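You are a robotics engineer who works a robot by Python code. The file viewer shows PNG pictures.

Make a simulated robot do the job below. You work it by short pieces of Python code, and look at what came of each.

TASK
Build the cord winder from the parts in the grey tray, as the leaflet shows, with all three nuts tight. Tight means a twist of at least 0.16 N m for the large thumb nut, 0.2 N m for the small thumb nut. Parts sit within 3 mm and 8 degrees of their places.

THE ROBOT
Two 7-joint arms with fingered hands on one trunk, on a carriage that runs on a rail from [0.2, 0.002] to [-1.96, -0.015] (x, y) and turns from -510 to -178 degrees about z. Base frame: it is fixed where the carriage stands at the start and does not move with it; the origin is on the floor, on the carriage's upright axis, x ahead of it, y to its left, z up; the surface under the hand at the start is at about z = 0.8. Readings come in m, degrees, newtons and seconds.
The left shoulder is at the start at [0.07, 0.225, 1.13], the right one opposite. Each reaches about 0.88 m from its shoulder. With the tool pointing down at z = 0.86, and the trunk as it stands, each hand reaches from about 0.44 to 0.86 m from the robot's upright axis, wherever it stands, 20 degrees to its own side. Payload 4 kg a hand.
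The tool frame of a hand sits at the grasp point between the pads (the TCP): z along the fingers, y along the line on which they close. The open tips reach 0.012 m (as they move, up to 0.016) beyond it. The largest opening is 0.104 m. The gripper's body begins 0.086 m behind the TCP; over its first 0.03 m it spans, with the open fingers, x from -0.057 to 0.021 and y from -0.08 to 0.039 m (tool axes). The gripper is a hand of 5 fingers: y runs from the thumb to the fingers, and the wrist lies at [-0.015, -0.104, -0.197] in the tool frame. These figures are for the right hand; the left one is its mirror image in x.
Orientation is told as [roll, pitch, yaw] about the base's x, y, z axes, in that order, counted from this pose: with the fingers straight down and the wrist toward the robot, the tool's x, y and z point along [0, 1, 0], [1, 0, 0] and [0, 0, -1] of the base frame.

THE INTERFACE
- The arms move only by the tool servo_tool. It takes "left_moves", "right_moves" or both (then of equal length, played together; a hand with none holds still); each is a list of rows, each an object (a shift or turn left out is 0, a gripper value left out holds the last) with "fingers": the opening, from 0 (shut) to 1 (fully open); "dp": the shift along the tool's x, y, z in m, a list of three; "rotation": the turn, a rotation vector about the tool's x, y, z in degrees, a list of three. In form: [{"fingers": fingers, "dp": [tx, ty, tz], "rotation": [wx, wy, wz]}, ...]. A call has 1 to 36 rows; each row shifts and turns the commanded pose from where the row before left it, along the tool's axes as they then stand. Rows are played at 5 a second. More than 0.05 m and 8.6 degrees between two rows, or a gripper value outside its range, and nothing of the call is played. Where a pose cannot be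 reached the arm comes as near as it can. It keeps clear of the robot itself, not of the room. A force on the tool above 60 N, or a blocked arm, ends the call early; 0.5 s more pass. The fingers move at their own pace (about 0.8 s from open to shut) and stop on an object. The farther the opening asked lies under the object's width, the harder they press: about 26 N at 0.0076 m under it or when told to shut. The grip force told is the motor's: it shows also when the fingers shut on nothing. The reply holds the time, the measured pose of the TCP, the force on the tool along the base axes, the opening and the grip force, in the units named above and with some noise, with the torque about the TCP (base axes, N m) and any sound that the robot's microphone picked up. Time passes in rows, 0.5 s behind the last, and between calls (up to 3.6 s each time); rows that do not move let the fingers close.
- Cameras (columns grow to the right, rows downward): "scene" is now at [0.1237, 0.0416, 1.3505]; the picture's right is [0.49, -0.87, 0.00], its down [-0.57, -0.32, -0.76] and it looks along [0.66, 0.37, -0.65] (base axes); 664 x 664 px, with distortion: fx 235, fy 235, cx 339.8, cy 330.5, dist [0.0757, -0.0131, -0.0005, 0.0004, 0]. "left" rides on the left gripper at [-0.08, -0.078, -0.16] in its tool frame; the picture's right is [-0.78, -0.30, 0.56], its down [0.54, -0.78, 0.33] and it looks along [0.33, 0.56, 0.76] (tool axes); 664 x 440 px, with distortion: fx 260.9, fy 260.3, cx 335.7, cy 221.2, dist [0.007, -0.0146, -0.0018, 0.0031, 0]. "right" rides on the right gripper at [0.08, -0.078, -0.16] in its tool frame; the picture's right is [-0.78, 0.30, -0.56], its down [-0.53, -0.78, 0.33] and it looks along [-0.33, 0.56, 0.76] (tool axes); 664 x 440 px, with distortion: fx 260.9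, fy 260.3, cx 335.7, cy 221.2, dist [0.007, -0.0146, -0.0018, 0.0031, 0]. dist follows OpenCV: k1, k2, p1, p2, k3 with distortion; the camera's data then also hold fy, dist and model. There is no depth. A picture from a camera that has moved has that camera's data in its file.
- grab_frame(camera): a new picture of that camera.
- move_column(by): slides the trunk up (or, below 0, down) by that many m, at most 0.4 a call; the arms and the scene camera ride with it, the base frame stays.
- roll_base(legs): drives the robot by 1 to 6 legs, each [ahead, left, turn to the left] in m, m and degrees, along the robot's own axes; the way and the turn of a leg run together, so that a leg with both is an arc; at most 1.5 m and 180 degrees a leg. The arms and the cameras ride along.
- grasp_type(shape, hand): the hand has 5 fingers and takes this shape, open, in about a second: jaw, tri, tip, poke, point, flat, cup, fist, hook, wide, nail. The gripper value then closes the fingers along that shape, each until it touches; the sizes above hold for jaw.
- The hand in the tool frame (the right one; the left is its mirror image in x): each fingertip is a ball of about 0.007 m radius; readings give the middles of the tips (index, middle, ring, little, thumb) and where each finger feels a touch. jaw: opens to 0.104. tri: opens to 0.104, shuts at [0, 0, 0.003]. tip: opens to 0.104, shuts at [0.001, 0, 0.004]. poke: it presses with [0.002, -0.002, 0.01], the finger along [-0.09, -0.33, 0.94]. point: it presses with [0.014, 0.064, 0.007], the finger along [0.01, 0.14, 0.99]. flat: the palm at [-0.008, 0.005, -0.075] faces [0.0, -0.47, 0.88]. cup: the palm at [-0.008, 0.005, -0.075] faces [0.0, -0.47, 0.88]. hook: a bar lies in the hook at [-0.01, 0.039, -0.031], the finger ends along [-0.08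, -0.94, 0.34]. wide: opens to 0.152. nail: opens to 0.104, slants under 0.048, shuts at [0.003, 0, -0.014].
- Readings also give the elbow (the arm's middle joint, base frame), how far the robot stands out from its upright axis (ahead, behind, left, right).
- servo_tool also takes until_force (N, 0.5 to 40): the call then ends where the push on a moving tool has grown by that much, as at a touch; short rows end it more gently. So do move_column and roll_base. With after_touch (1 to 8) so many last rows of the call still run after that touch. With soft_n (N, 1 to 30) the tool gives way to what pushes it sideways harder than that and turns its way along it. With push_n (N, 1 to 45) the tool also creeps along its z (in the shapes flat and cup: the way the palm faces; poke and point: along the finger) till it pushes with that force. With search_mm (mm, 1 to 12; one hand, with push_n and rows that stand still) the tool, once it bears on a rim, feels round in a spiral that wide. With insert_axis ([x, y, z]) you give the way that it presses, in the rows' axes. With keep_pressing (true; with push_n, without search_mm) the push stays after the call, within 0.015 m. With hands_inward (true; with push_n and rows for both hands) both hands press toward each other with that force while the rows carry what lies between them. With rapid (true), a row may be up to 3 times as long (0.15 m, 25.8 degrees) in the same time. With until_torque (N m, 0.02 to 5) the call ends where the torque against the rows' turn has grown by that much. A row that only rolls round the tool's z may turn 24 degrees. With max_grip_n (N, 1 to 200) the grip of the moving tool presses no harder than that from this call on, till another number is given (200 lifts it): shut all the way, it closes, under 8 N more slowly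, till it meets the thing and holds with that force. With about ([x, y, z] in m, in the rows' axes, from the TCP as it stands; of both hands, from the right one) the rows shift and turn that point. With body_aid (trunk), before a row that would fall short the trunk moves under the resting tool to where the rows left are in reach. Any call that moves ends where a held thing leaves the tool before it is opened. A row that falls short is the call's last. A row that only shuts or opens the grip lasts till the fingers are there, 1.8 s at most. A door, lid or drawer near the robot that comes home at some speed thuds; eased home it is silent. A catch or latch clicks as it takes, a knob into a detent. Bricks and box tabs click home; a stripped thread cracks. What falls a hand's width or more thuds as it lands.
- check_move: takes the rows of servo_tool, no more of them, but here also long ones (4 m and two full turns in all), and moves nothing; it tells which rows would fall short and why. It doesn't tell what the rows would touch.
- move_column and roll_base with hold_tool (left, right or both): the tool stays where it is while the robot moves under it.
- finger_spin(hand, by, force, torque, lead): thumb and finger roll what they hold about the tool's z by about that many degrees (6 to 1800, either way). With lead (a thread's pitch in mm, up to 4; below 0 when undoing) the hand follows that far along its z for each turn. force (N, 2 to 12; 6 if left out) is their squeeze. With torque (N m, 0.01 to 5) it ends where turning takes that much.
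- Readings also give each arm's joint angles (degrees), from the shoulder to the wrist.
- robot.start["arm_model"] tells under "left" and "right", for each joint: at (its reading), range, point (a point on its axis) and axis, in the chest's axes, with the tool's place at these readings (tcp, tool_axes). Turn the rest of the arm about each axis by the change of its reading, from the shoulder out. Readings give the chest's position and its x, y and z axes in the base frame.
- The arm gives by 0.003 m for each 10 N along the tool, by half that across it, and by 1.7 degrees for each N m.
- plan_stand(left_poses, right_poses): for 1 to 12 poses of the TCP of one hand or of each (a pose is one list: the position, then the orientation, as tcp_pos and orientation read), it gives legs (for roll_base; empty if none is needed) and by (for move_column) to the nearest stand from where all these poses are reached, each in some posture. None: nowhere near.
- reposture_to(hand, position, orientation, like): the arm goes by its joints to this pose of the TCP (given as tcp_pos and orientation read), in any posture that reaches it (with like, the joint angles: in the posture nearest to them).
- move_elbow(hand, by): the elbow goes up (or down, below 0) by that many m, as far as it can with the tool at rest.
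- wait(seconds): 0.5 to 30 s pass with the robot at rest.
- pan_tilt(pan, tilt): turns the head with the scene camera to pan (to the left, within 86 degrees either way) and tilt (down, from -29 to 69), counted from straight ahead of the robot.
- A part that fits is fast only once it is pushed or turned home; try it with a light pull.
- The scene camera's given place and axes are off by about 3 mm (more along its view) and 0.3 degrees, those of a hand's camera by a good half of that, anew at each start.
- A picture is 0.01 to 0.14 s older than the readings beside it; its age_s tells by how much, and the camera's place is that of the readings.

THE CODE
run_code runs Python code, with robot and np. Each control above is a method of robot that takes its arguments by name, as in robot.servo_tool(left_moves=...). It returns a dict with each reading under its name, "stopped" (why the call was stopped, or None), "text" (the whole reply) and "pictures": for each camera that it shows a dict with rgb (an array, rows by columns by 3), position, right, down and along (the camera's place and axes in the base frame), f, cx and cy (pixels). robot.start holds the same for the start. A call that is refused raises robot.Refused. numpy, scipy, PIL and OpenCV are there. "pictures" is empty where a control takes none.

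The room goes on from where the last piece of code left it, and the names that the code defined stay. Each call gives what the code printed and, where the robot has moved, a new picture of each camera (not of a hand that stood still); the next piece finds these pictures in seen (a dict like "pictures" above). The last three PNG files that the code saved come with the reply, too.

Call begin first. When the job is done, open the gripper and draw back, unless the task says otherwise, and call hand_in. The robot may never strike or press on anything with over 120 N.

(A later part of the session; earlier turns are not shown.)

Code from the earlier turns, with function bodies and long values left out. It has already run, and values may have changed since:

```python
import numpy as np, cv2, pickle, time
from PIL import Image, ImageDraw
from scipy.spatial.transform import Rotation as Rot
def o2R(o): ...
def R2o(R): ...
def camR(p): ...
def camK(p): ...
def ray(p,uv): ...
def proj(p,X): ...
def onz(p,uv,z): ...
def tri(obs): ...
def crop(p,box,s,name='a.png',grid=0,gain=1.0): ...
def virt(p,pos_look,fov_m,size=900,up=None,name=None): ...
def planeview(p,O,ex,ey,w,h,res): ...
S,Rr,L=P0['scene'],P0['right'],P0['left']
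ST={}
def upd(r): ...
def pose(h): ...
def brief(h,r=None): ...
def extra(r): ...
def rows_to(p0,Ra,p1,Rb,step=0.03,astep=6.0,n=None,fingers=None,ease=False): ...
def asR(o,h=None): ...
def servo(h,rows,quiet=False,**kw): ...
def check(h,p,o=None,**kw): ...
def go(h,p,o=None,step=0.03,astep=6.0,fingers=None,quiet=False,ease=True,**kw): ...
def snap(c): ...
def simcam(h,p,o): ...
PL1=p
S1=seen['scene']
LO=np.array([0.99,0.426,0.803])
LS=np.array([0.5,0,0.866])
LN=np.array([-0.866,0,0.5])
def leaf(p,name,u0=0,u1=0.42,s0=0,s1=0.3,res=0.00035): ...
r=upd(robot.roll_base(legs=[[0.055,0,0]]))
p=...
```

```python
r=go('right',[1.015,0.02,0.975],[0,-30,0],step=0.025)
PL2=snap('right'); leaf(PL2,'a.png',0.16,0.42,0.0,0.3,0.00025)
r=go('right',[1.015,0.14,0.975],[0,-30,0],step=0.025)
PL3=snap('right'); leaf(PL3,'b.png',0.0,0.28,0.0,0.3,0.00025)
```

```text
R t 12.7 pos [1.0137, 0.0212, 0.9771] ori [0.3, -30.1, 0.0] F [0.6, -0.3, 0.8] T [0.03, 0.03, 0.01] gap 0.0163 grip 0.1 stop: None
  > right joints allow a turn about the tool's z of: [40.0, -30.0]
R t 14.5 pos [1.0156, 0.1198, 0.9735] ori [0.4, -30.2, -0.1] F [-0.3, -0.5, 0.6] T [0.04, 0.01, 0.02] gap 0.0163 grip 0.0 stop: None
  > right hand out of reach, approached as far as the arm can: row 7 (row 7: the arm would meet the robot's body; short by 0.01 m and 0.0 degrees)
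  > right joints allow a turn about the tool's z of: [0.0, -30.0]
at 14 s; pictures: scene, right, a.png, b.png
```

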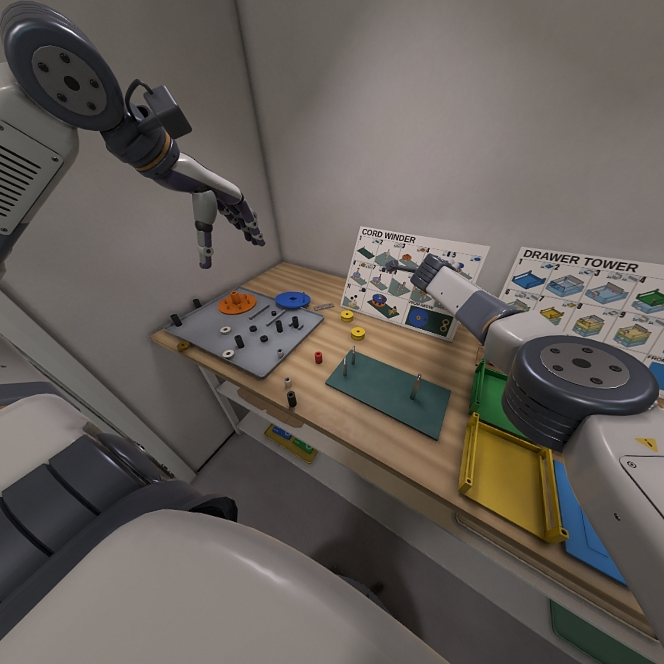

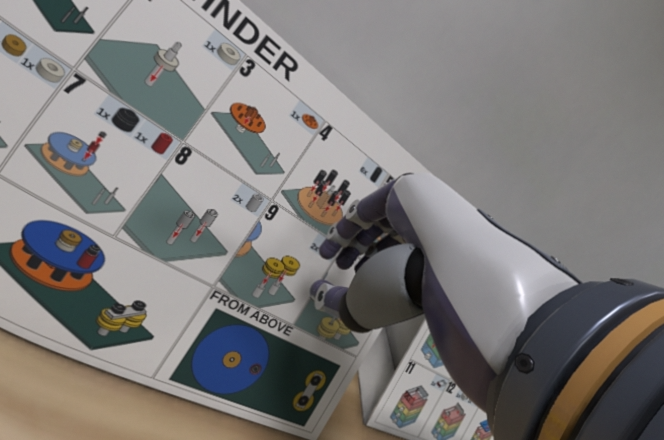

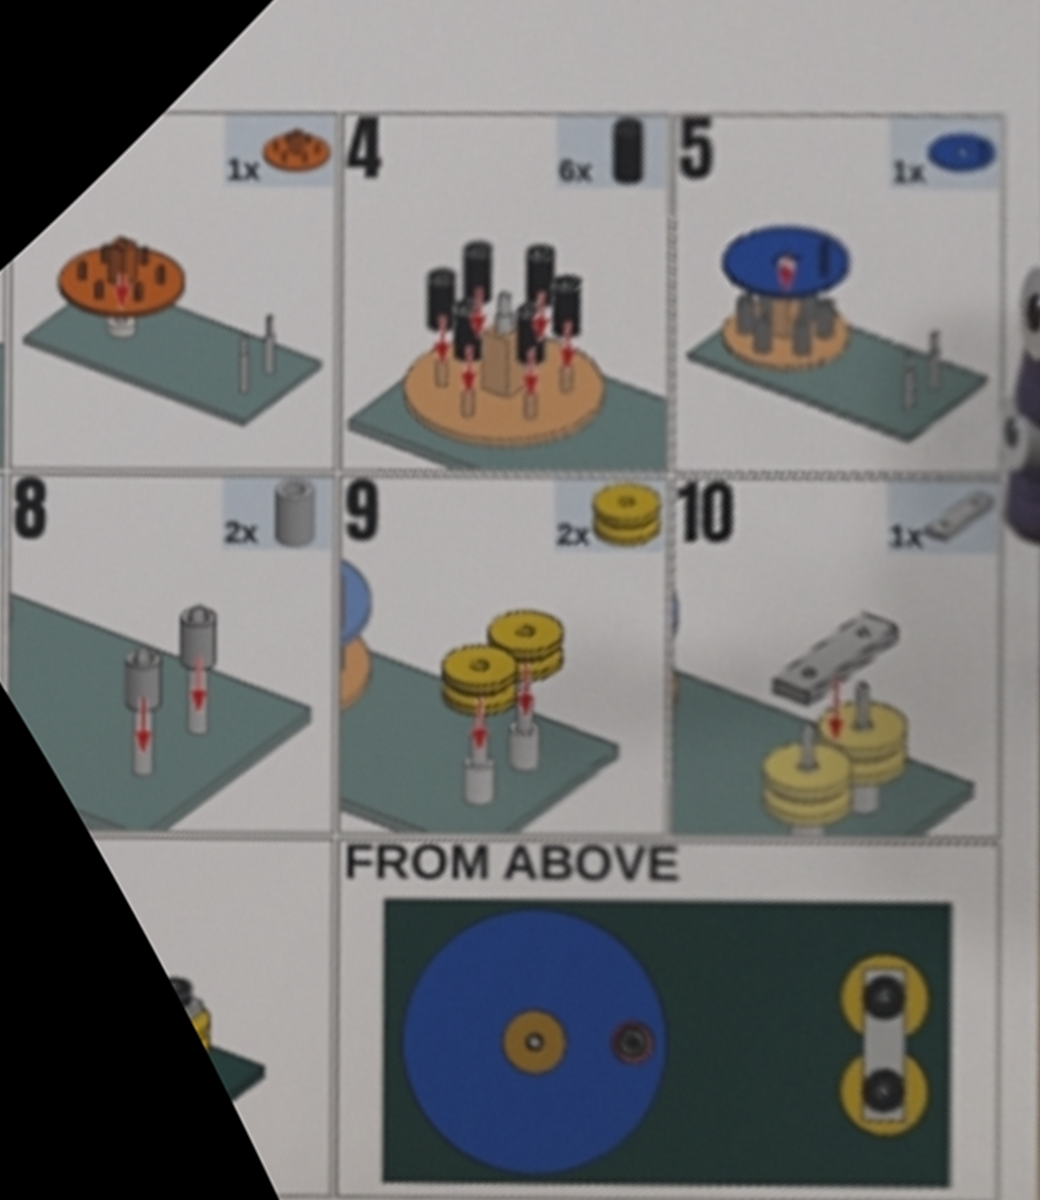

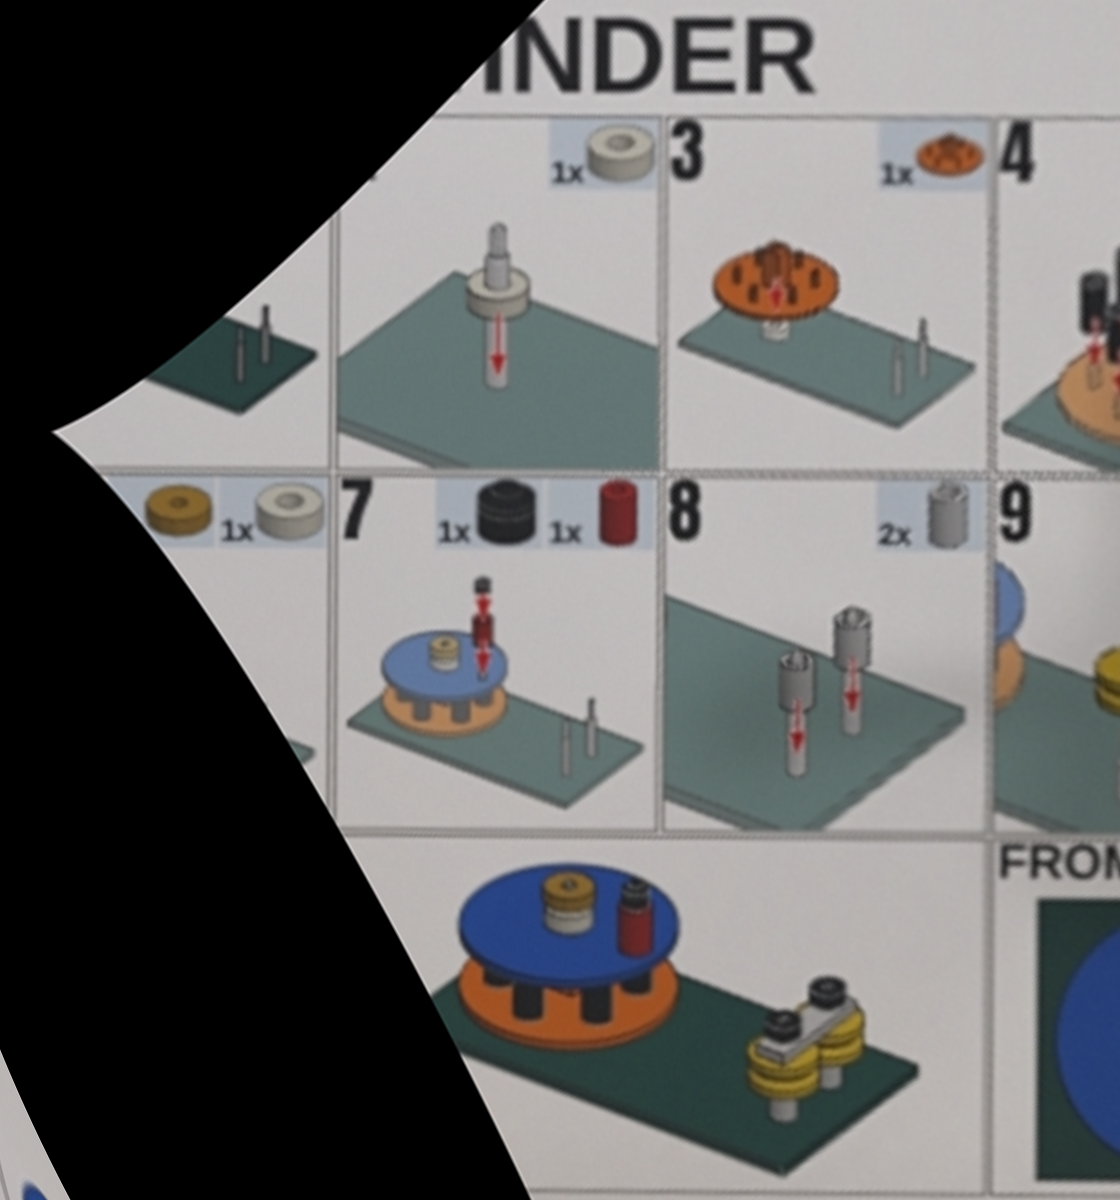

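```python
print(check('right',[0.975,0.21,0.95],[0,-32,25]))
r=go('right',[0.975,0.21,0.95],[0,-32,25],step=0.025)
PL4=snap('right'); leaf(PL4,'a.png',0.0,0.26,0.0,0.28,0.00022)
```

```text
every row is in reach
right fingertips at the last pose, as now bent (base frame): [[0.984, 0.224, 0.955], [0.991, 0.208, 0.955], [0.996, 0.193, 0.959], [0.999, 0.177, 0.97], [0.962, 0.207, 0.94]]
R t 16.4 pos [0.9729, 0.2143, 0.9495] ori [-0.4, -31.5, 25.0] F [0.5, 0.1, -0.5] T [0.02, -0.02, 0.0] gap 0.0163 grip 0.0 stop: None
  > right joints allow a turn about the tool's z of: [10.0, -10.0]
at 16 s; pictures: scene, right, a.png
```

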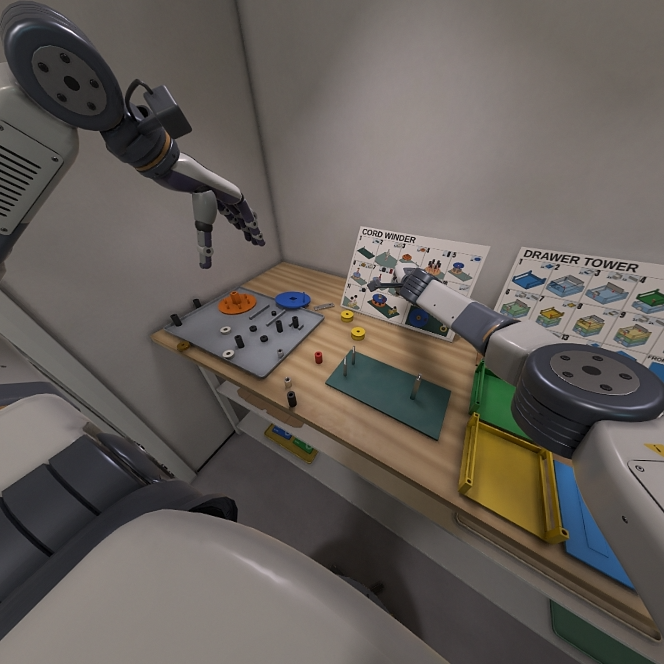

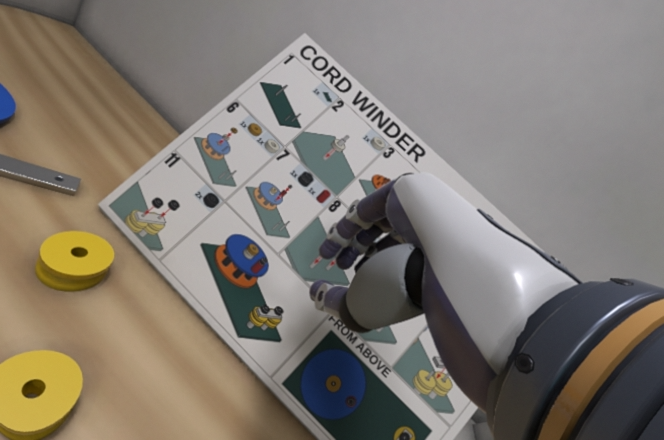

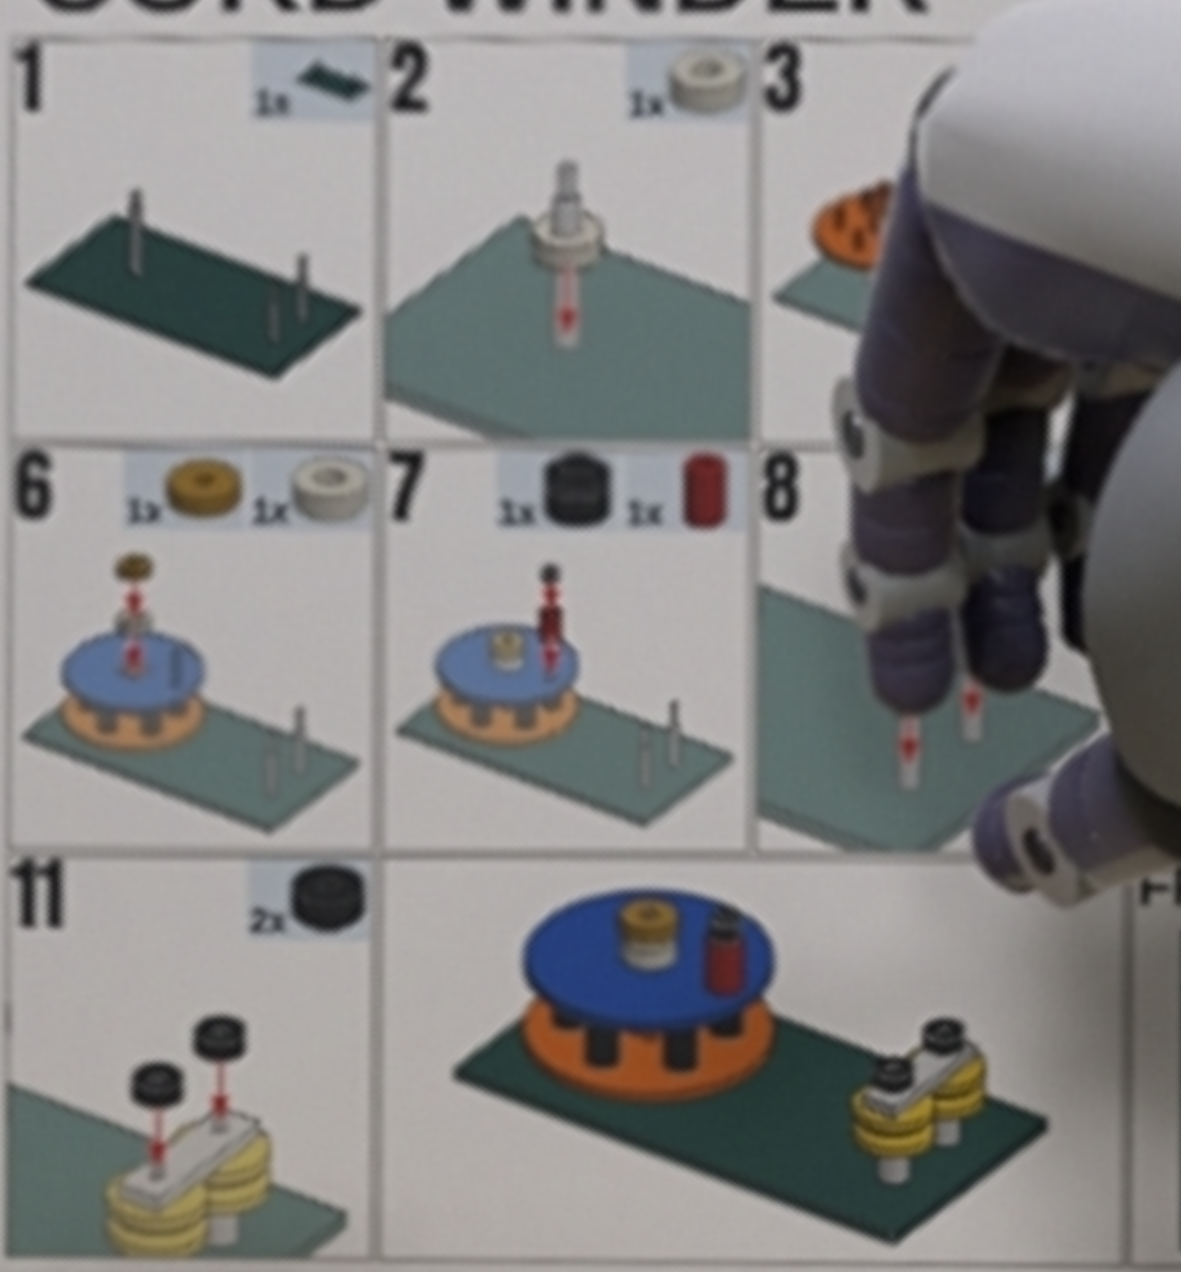

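```python
r=go('right',[0.8,0.05,1.02],[0,-20,10],step=0.03)
r=go('right',[0.70,-0.05,1.0],[0,0,10],step=0.03)
PR_a=snap('right')
print(ST['right_joint angles'],ST['left_joint angles'])
for p,o in (([0.72,0.72,1.0],[0,0,0]),([0.72,0.72,1.0],[0,0,20]),([0.72,0.72,1.0],[0,0,45]),([0.7,0.6,1.0],[0,0,0])):
    print(p,o,check('left',p,o).split('\n')[0][:250])
r=upd(robot.pan_tilt(pan=40,tilt=45))
S2=snap('scene')
crop(S2,(170,230,420,410),5,'a.png',grid=20)
```

```text
R t 19.2 pos [0.8013, 0.0473, 1.0215] ori [0.1, -20.3, 10.1] F [0.3, 0.1, 0.2] T [0.01, 0.01, 0.0] gap 0.0163 grip 0.0 stop: None
  > right joints allow a turn about the tool's z of: [290.0, -50.0]
R t 21.2 pos [0.699, -0.0481, 0.9977] ori [0.0, 0.1, 10.0] F [-0.9, -0.9, 0.7] T [0.01, 0.03, 0.0] gap 0.0163 grip 0.1 stop: None
  > right joints allow a turn about the tool's z of: [310.0, -50.0]
[102.0, 34.2, -91.3, 117.6, -114.3, 80.4, -103.5] [-1.5, 93.0, 47.1, 116.6, 96.0, -96.6, 28.9]
[0.72, 0.72, 1.0] [0, 0, 0] every row is in reach
[0.72, 0.72, 1.0] [0, 0, 20] every row is in reach
[0.72, 0.72, 1.0] [0, 0, 45] every row is in reach
[0.7, 0.6, 1.0] [0, 0, 0] every row is in reach
at 22 s; pictures: scene, right, a.png
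```

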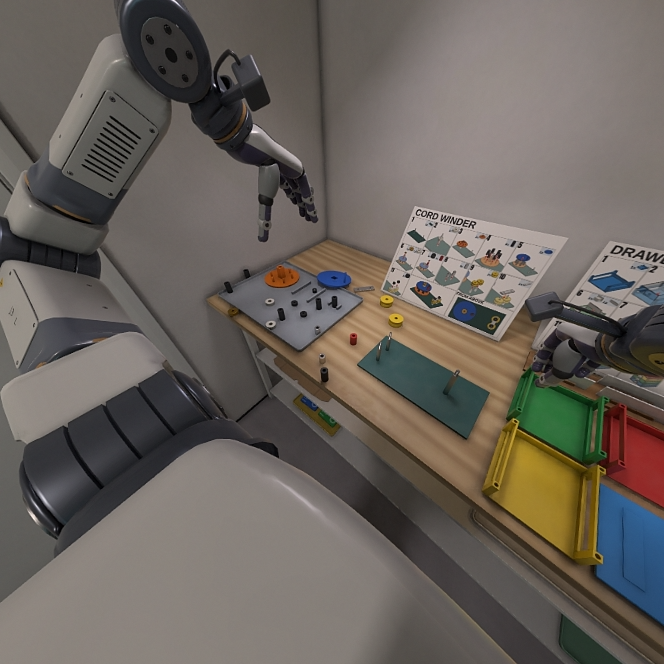

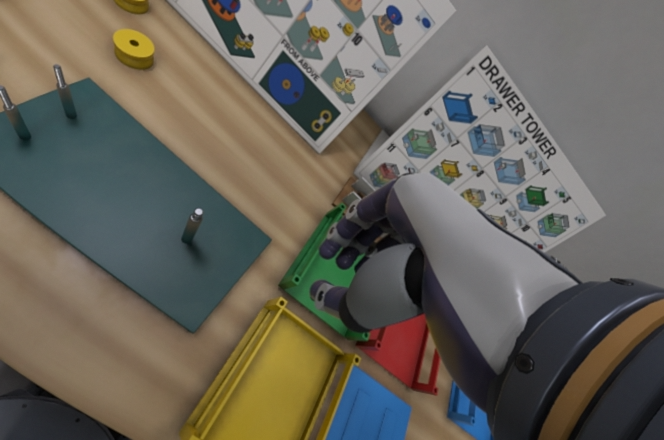

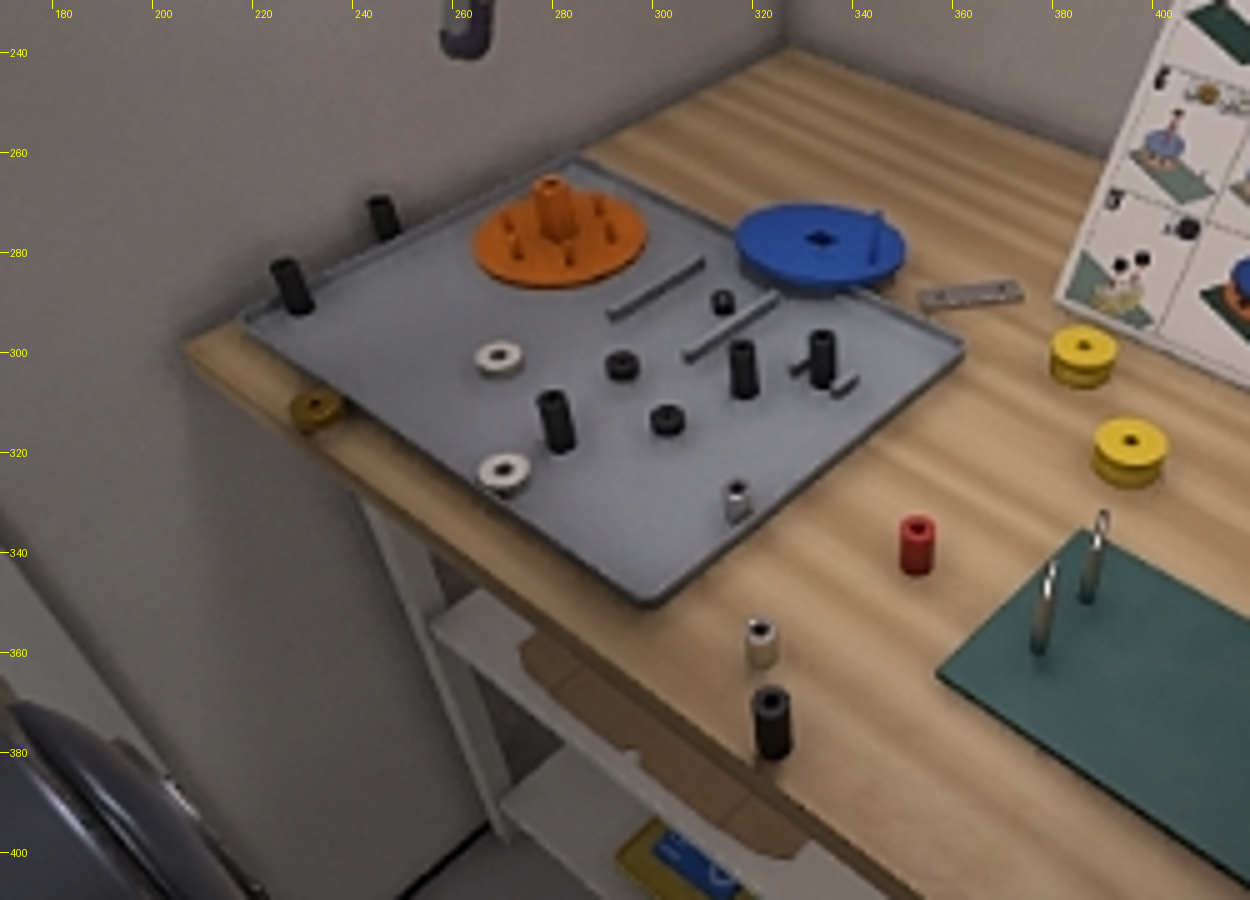

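```python
r=go('left',[0.66,0.62,1.02],[0,0,20],step=0.03,fingers=0.15); print(ST['left_elbow'],ST['left_joint angles'],ST['stands out'])
V1=snap('left'); crop(V1,(0,0,664,440),2,'a.png')
r=go('left',[0.66,0.74,1.0],[0,0,40],step=0.03); print(ST['left_elbow'],ST['left_joint angles'],ST['stands out'])
V2=snap('left'); crop(V2,(0,0,664,440),2,'b.png')
```

```text
L t 25.1 pos [0.6589, 0.6217, 1.0201] ori [-0.2, -0.1, 20.0] F [-0.2, 0.7, 0.2] T [0.0, -0.01, -0.02] gap 0.0153 grip 0.0 stop: None
  > left joints allow a turn about the tool's z of: [110.0, -160.0]
[0.2663, 0.5647, 1.0869] [-10.3, 81.4, 35.1, 92.2, 71.6, -79.0, 15.7] [0.57, 2.368, 0.686, 0.461]
L t 27.2 pos [0.6601, 0.7388, 1.0011] ori [0.1, -0.2, 40.1] F [0.3, -0.3, 0.1] T [0.0, -0.01, -0.01] gap 0.0153 grip 0.1 stop: None
  > left joints allow a turn about the tool's z of: [60.0, -100.0]
[0.2773, 0.5665, 1.1381] [-13.4, 91.4, 24.1, 72.0, 73.4, -66.4, 23.9] [0.57, 2.368, 0.803, 0.461]
at 27 s; pictures: scene, left, a.png, b.png
```

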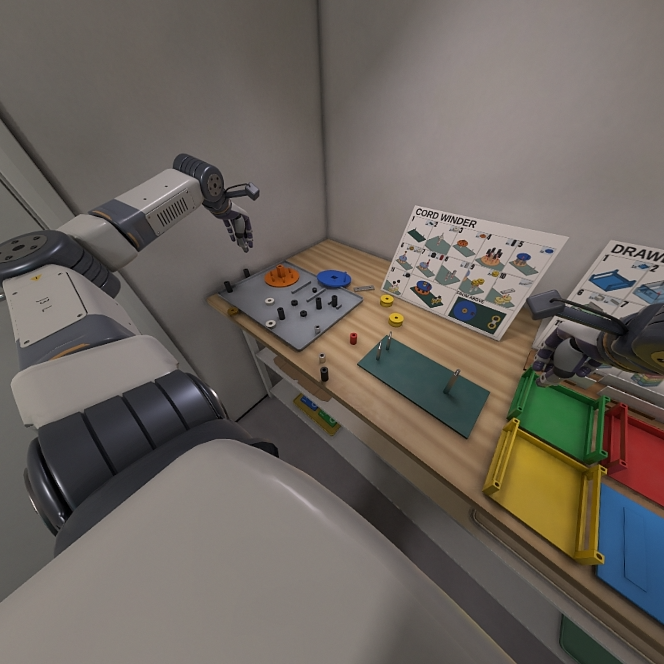

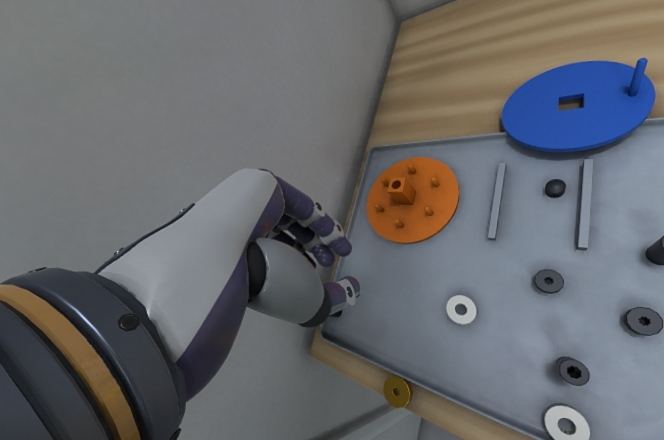

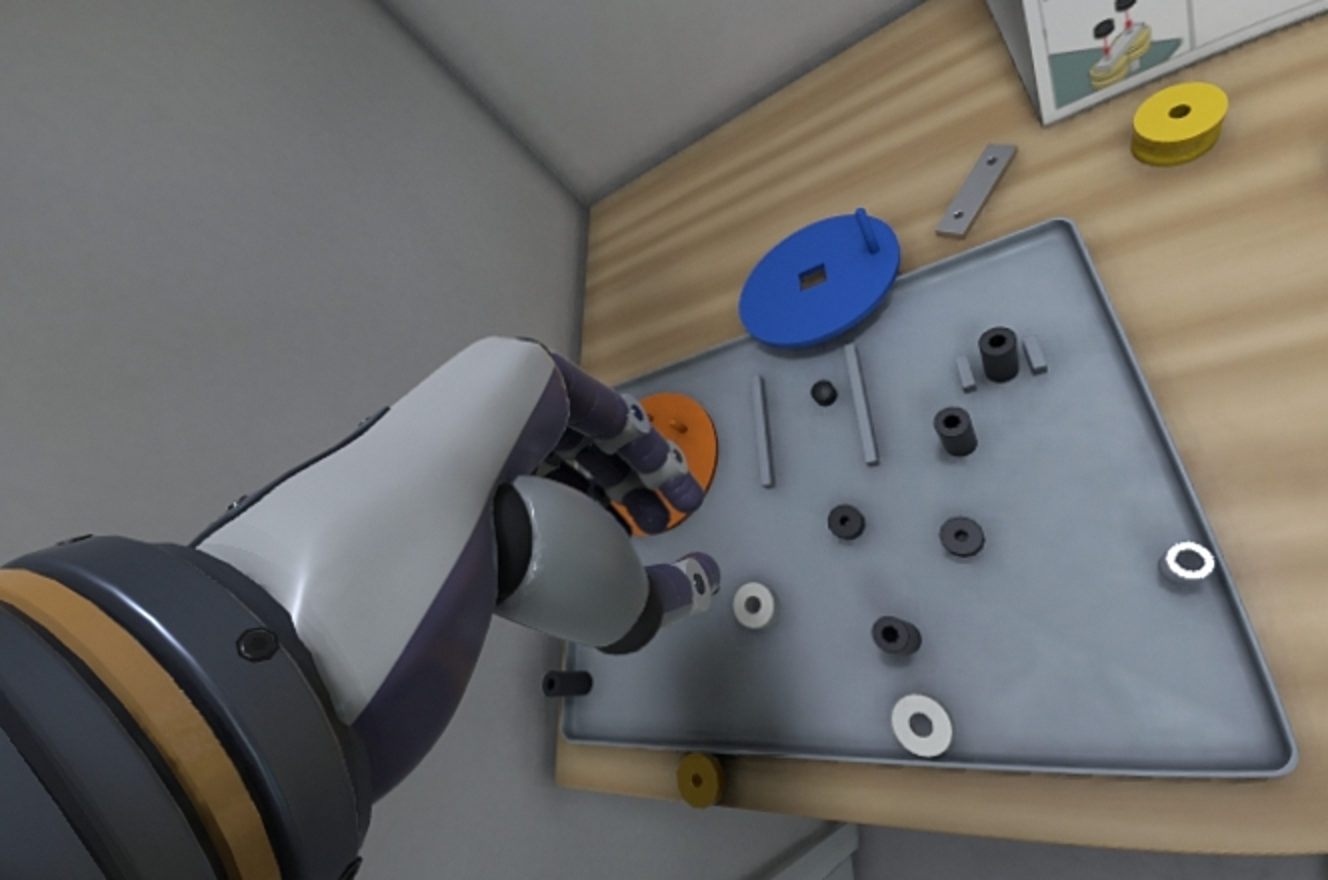

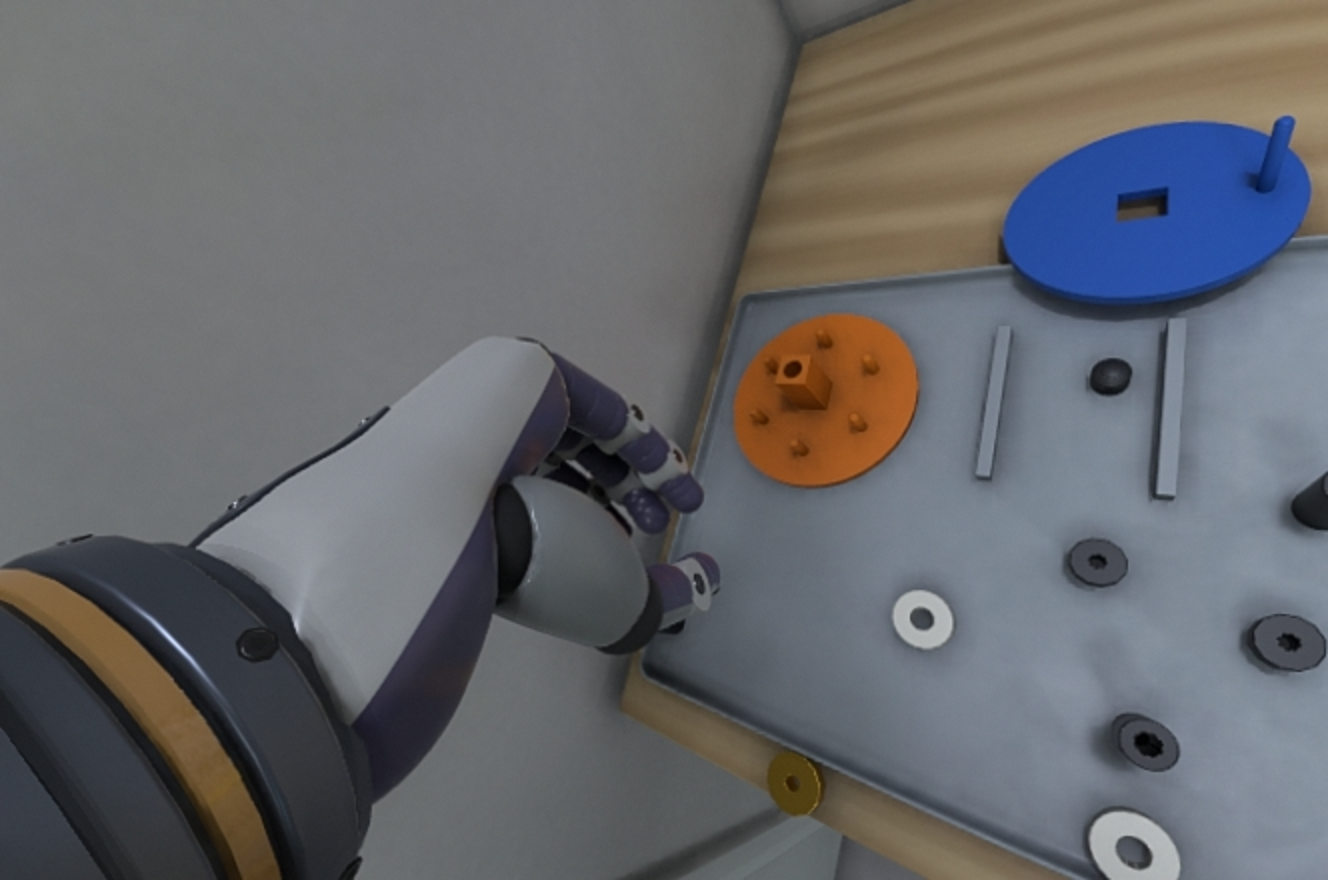

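```python
r=go('left',[0.66,0.76,1.0],[0,0,75],step=0.03); print(ST['left_elbow'],ST['left_joint angles'],ST['stands out'])
V3=snap('left'); crop(V3,(0,0,664,440),2,'a.png')
r=go('left',[0.80,0.68,0.98],[0,0,25],step=0.03); print(ST['left_elbow'],ST['left_joint angles'],ST['stands out'])
V4=snap('left'); crop(V4,(0,0,664,440),2,'b.png')
r=go('left',[0.66,0.47,1.0],[0,0,10],step=0.03); print(ST['left_elbow'],ST['left_joint angles'],ST['stands out'])
V5=snap('left'); crop(V5,(0,0,664,440),2,'c.png')
```

```text
L t 29.4 pos [0.6605, 0.7602, 0.998] ori [-0.1, 0.4, 74.9] F [0.4, 0.4, 0.4] T [0.0, 0.0, 0.02] gap 0.0153 grip 0.1 stop: None
  > left joints allow a turn about the tool's z of: [90.0, -60.0]
[0.32, 0.5525, 1.2062] [-28.1, 105.7, 20.0, 67.1, 73.3, -69.2, 65.0] [0.569, 2.368, 0.815, 0.461]
L t 32.2 pos [0.7992, 0.6798, 0.9798] ori [0.5, 0.0, 25.1] F [-0.9, -0.6, 0.5] T [-0.02, 0.02, 0.0] gap 0.0153 grip 0.1 stop: None
  > left joints allow a turn about the tool's z of: [20.0, -70.0]
[0.4041, 0.5218, 1.204] [-57.4, 117.4, 39.6, 50.9, 109.3, -46.9, 7.5] [0.662, 2.368, 0.745, 0.461]
L t 35.1 pos [0.6605, 0.469, 1.0] ori [0.0, 0.0, 10.0] F [0.0, -0.1, 0.5] T [0.0, -0.05, 0.0] gap 0.0153 grip 0.1 stop: None
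  > left joints allow a turn about the tool's z of: [190.0, -160.0]
[0.2642, 0.566, 1.1107] [-19.7, 84.7, 34.8, 115.2, 72.0, -74.4, 32.8] [0.57, 2.368, 0.63, 0.461]
at 35 s; pictures: scene, left, a.png, b.png, c.png
```

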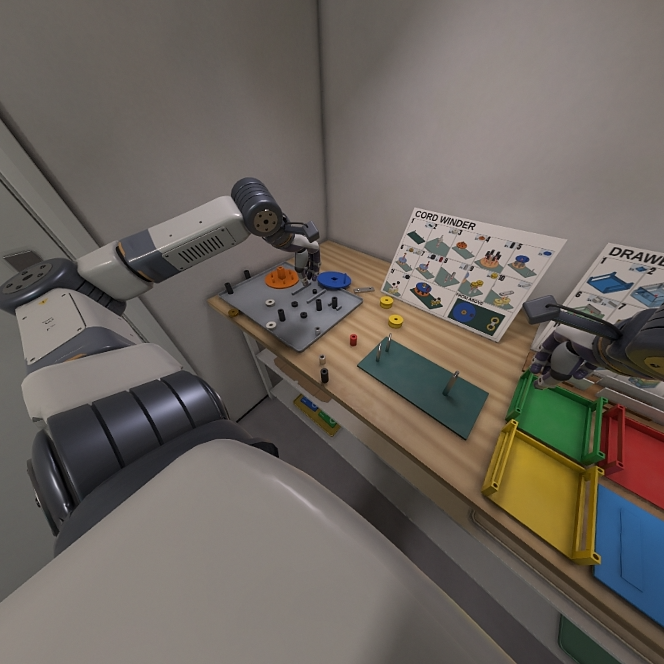

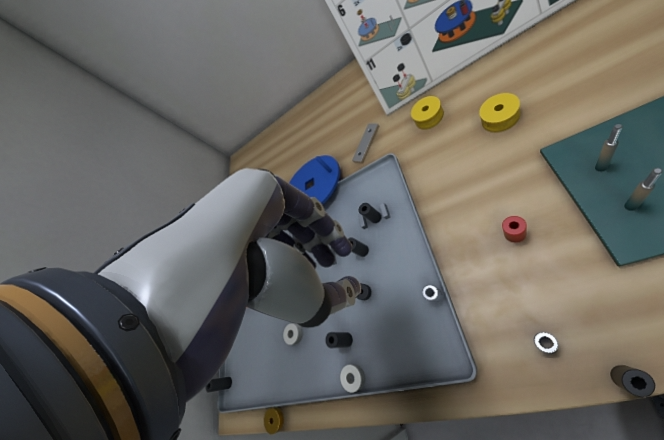

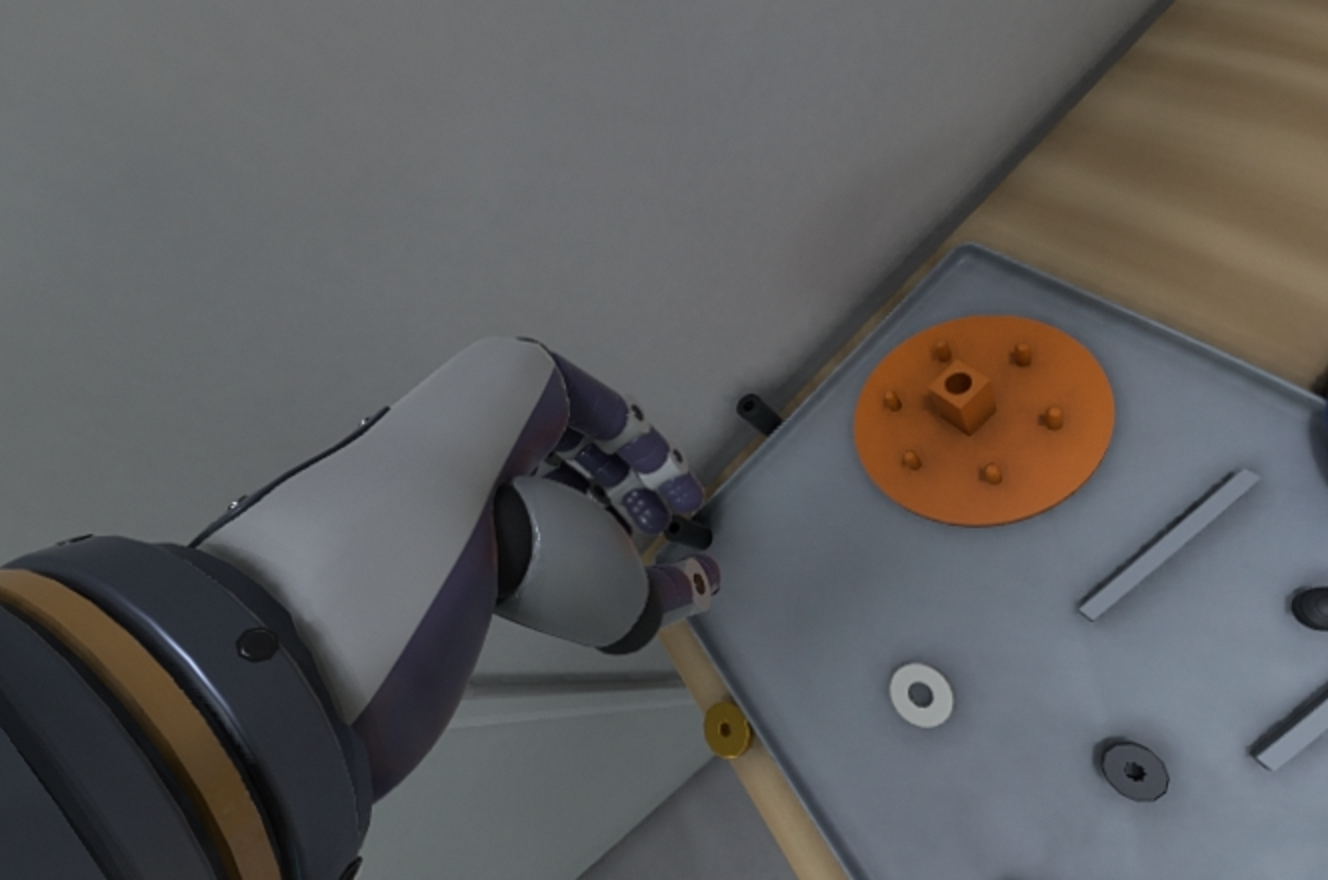

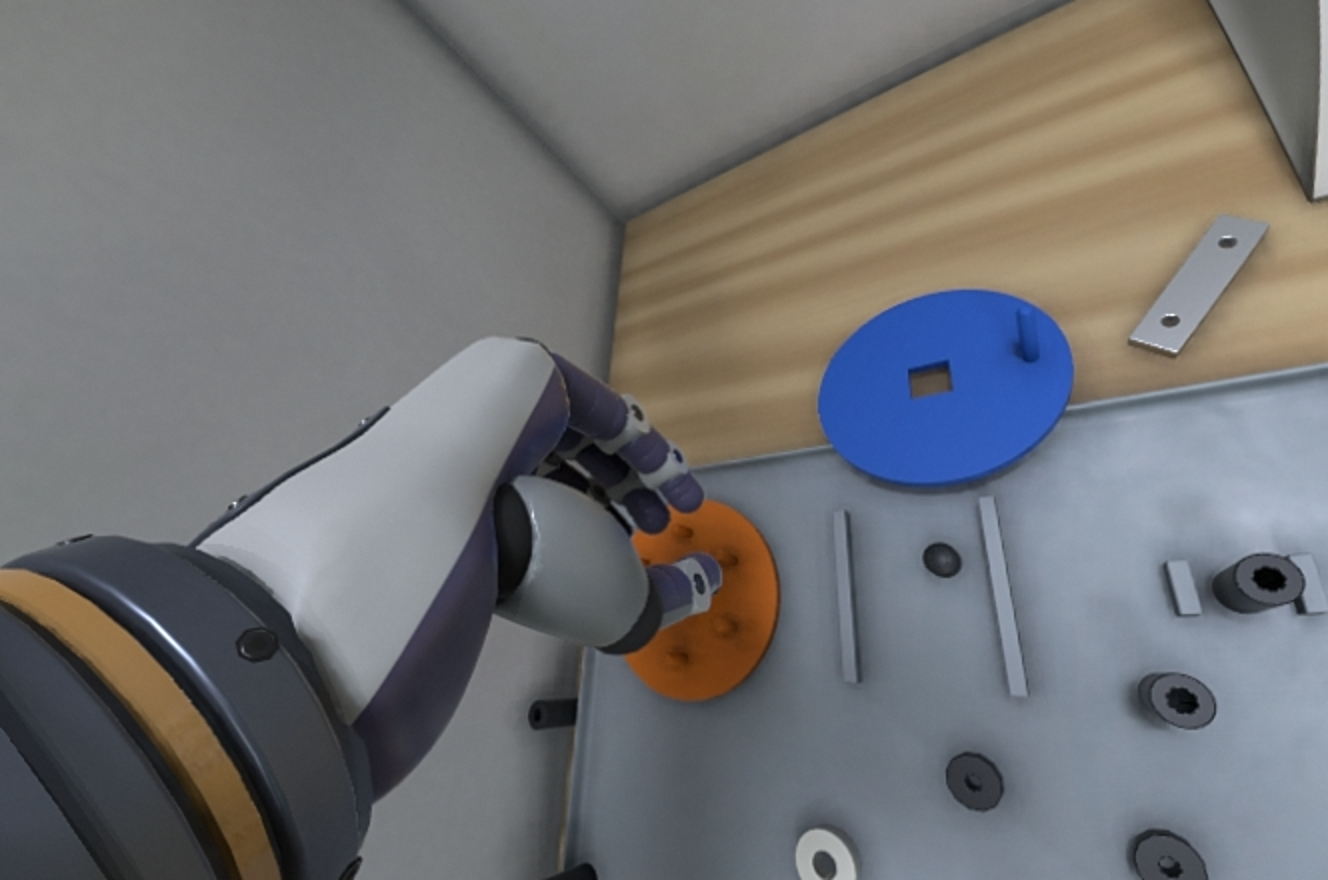

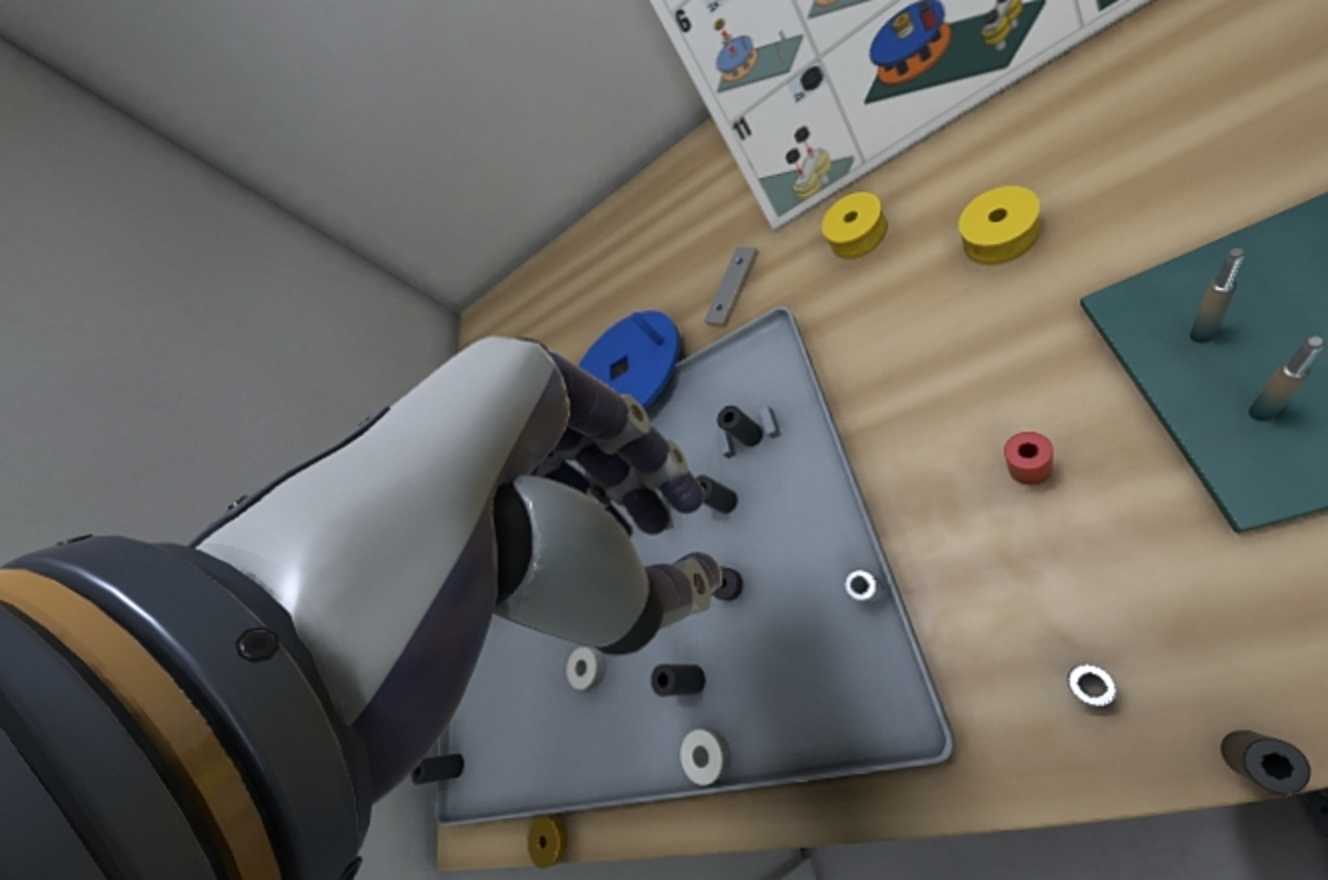

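```python
from scipy.optimize import least_squares
def h2(x,y): return ((x+0.5)/2-0.5,(y+0.5)/2-0.5)
OB={'V1':dict(wA=(754,604),wB=(921,725),brass=(697,780),n1=(846,521),n2=(961,536),s1=(889,635),s2=(951,421),s3=(998,340),s5=(550,684),sp1=(1190,560),cap=(823,390),h1=(958,215),h2=(992,160),p1=(1180,111),disc=(812,277),pin=(861,212),corner=(590,206)),
'V2':dict(wA=(922,619),wB=(1133,852),brass=(793,783),n1=(1097,562),n2=(1288,642),s1=(1149,744),hub=(793,369),cap=(1111,375),disc=(1143,204),pin=(1285,121),corner=(803,44),tfl=(622,708)),
'V3':dict(wA=(920,694),brass=(725,730),n1=(1135,771),hub=(958,383),s6=(748,406),s5=(674,527)),
'V4':dict(wA=(824,865),n1=(974,782),n2=(1169,866),s2=(1182,701),s3=(1269,578),s6=(537,715),cap=(941,560),disc=(930,379),pin=(1025,314),h1=(1170,320),h2=(1227,242),corner=(626,221)),
'V5':dict(wA=(581,667),wB=(701,756),brass=(543,842),s1=(661,680),s3=(728,417),s5=(420,771),sp1=(860,585),p1=(851,216),h1=(719,308),h2=(739,261),corner=(461,314),tfl=(438,869))}
OB['V1']['tfl']=(556,786)
VV=dict(V1=V1,V2=V2,V3=V3,V4=V4,V5=V5)
def corr(p,c):
    R=camR(p); q=dict(p); q['position']=np.array(p['position'])+R@c[:3]
    R2=R@Rot.from_rotvec(c[3:6]).as_matrix(); q['right'],q['down'],q['along']=R2.T; return q
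names=sorted({n for v in OB.values() for n in v})
X0={n:tri([(VV[v],h2(*OB[v][n])) for v in OB if n in OB[v]]) for n in names}
def res(x):
    c=x[:6]; out=[c[:3]/0.002,c[3:]/0.003]
    for i,v in enumerate(OB):
        e=x[6+3*len(names)+6*i:][:6]; out+= [e[:3]/0.0003,e[3:]/0.001]
        q=corr(VV[v],c+e)
        for n,uv in OB[v].items():
            k=names.index(n); out.append((proj(q,x[6+3*k:9+3*k])-h2(*uv))/(0.5 if n not in('cap','pin','corner','tfl') else 1.5))
    return np.concatenate(out)
x0=np.r_[np.zeros(6),np.concatenate([X0[n][0] for n in names]),np.zeros(30)]
s=least_squares(res,x0,x_scale=0.001)
print(s.x[:3],np.degrees(s.x[3:6]),s.cost)
for k,n in enumerate(names): print(n,s.x[6+3*k:9+3*k],X0[n])
a=[snap('left') for i in range(4)]
for p in a: print(p['position'],p['along'],p['right'])
```

```text
[ 0.0012  0.0015 -0.0014] [0.0724 0.0345 0.0388] 12.357621180877523
brass [0.5443 0.7419 0.8149] (array([0.5451, 0.7435, 0.8155]), [0.6, 0.3, 1.05, 0.63])
cap [0.8144 0.616  0.8156] (array([0.8166, 0.618 , 0.8137]), [0.66, 1.13, 0.51])
corner [1.2065 0.8972 0.8012] (array([1.2083, 0.9003, 0.8004]), [0.45, 0.75, 1.09, 0.56])
disc [0.9234 0.6094 0.8193] (array([0.9265, 0.6117, 0.8166]), [0.67, 0.52, 0.99])
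h1 [0.933  0.496  0.8106] (array([0.935 , 0.4979, 0.8102]), [0.71, 1.52, 0.25])
h2 [0.9703 0.465  0.8113] (array([0.9721, 0.4668, 0.8113]), [0.47, 0.92, 0.09])
hub [0.7974 0.7858 0.8568] (array([0.7965, 0.7869, 0.8595]), [0.35, 0.46])
n1 [0.7088 0.6134 0.8167] (array([0.7098, 0.6153, 0.815 ]), [0.66, 0.71, 1.09, 0.78])
n2 [0.6881 0.5454 0.8174] (array([0.6895, 0.5469, 0.8157]), [0.65, 0.85, 1.11])
p1 [0.9337 0.3659 0.8225] (array([0.9363, 0.3677, 0.8217]), [0.3, 0.23])
pin [0.9288 0.5578 0.8602] (array([0.9327, 0.5594, 0.857 ]), [0.04, 0.65, 0.59])
s1 [0.6316 0.5912 0.8471] (array([0.6329, 0.593 , 0.8469]), [0.29, 0.53, 0.42])
s2 [0.7521 0.5339 0.8466] (array([0.7539, 0.5353, 0.8459]), [0.56, 0.95])
s3 [0.7974 0.499  0.8463] (array([0.7991, 0.5006, 0.8466]), [0.3, 0.94, 0.29])
s5 [0.606  0.8627 0.8424] (array([0.6067, 0.8636, 0.8435]), [0.32, 0.9, 0.99])
s6 [0.7071 0.8911 0.8411] (array([0.7069, 0.8989, 0.8344]), [0.65, 0.71])
sp1 [0.6586 0.4503 0.8313] (array([0.6605, 0.4518, 0.8309]), [0.0, 0.0])
tfl [0.5277 0.8914 0.7994] (array([0.5287, 0.8922, 0.8004]), [1.14, 0.91, 0.29])
wA [0.6583 0.6884 0.8169] (array([0.6594, 0.6901, 0.8168]), [0.75, 0.85, 1.6, 0.83, 0.75])
wB [0.5836 0.589  0.8167] (array([0.5849, 0.5907, 0.8164]), [0.4, 1.05, 0.64])
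[0.598  0.3767 1.1597] [ 0.4899  0.4261 -0.7605] [-0.1566 -0.8152 -0.5576]
[0.598  0.3767 1.1597] [ 0.4899  0.4261 -0.7605] [-0.1566 -0.8152 -0.5576]
[0.598  0.3767 1.1597] [ 0.4899  0.4261 -0.7605] [-0.1566 -0.8152 -0.5576]
[0.598  0.3767 1.1597] [ 0.4899  0.4261 -0.7605] [-0.1566 -0.8152 -0.5576]
at 35 s; pictures: none, as the robot has not moved
```

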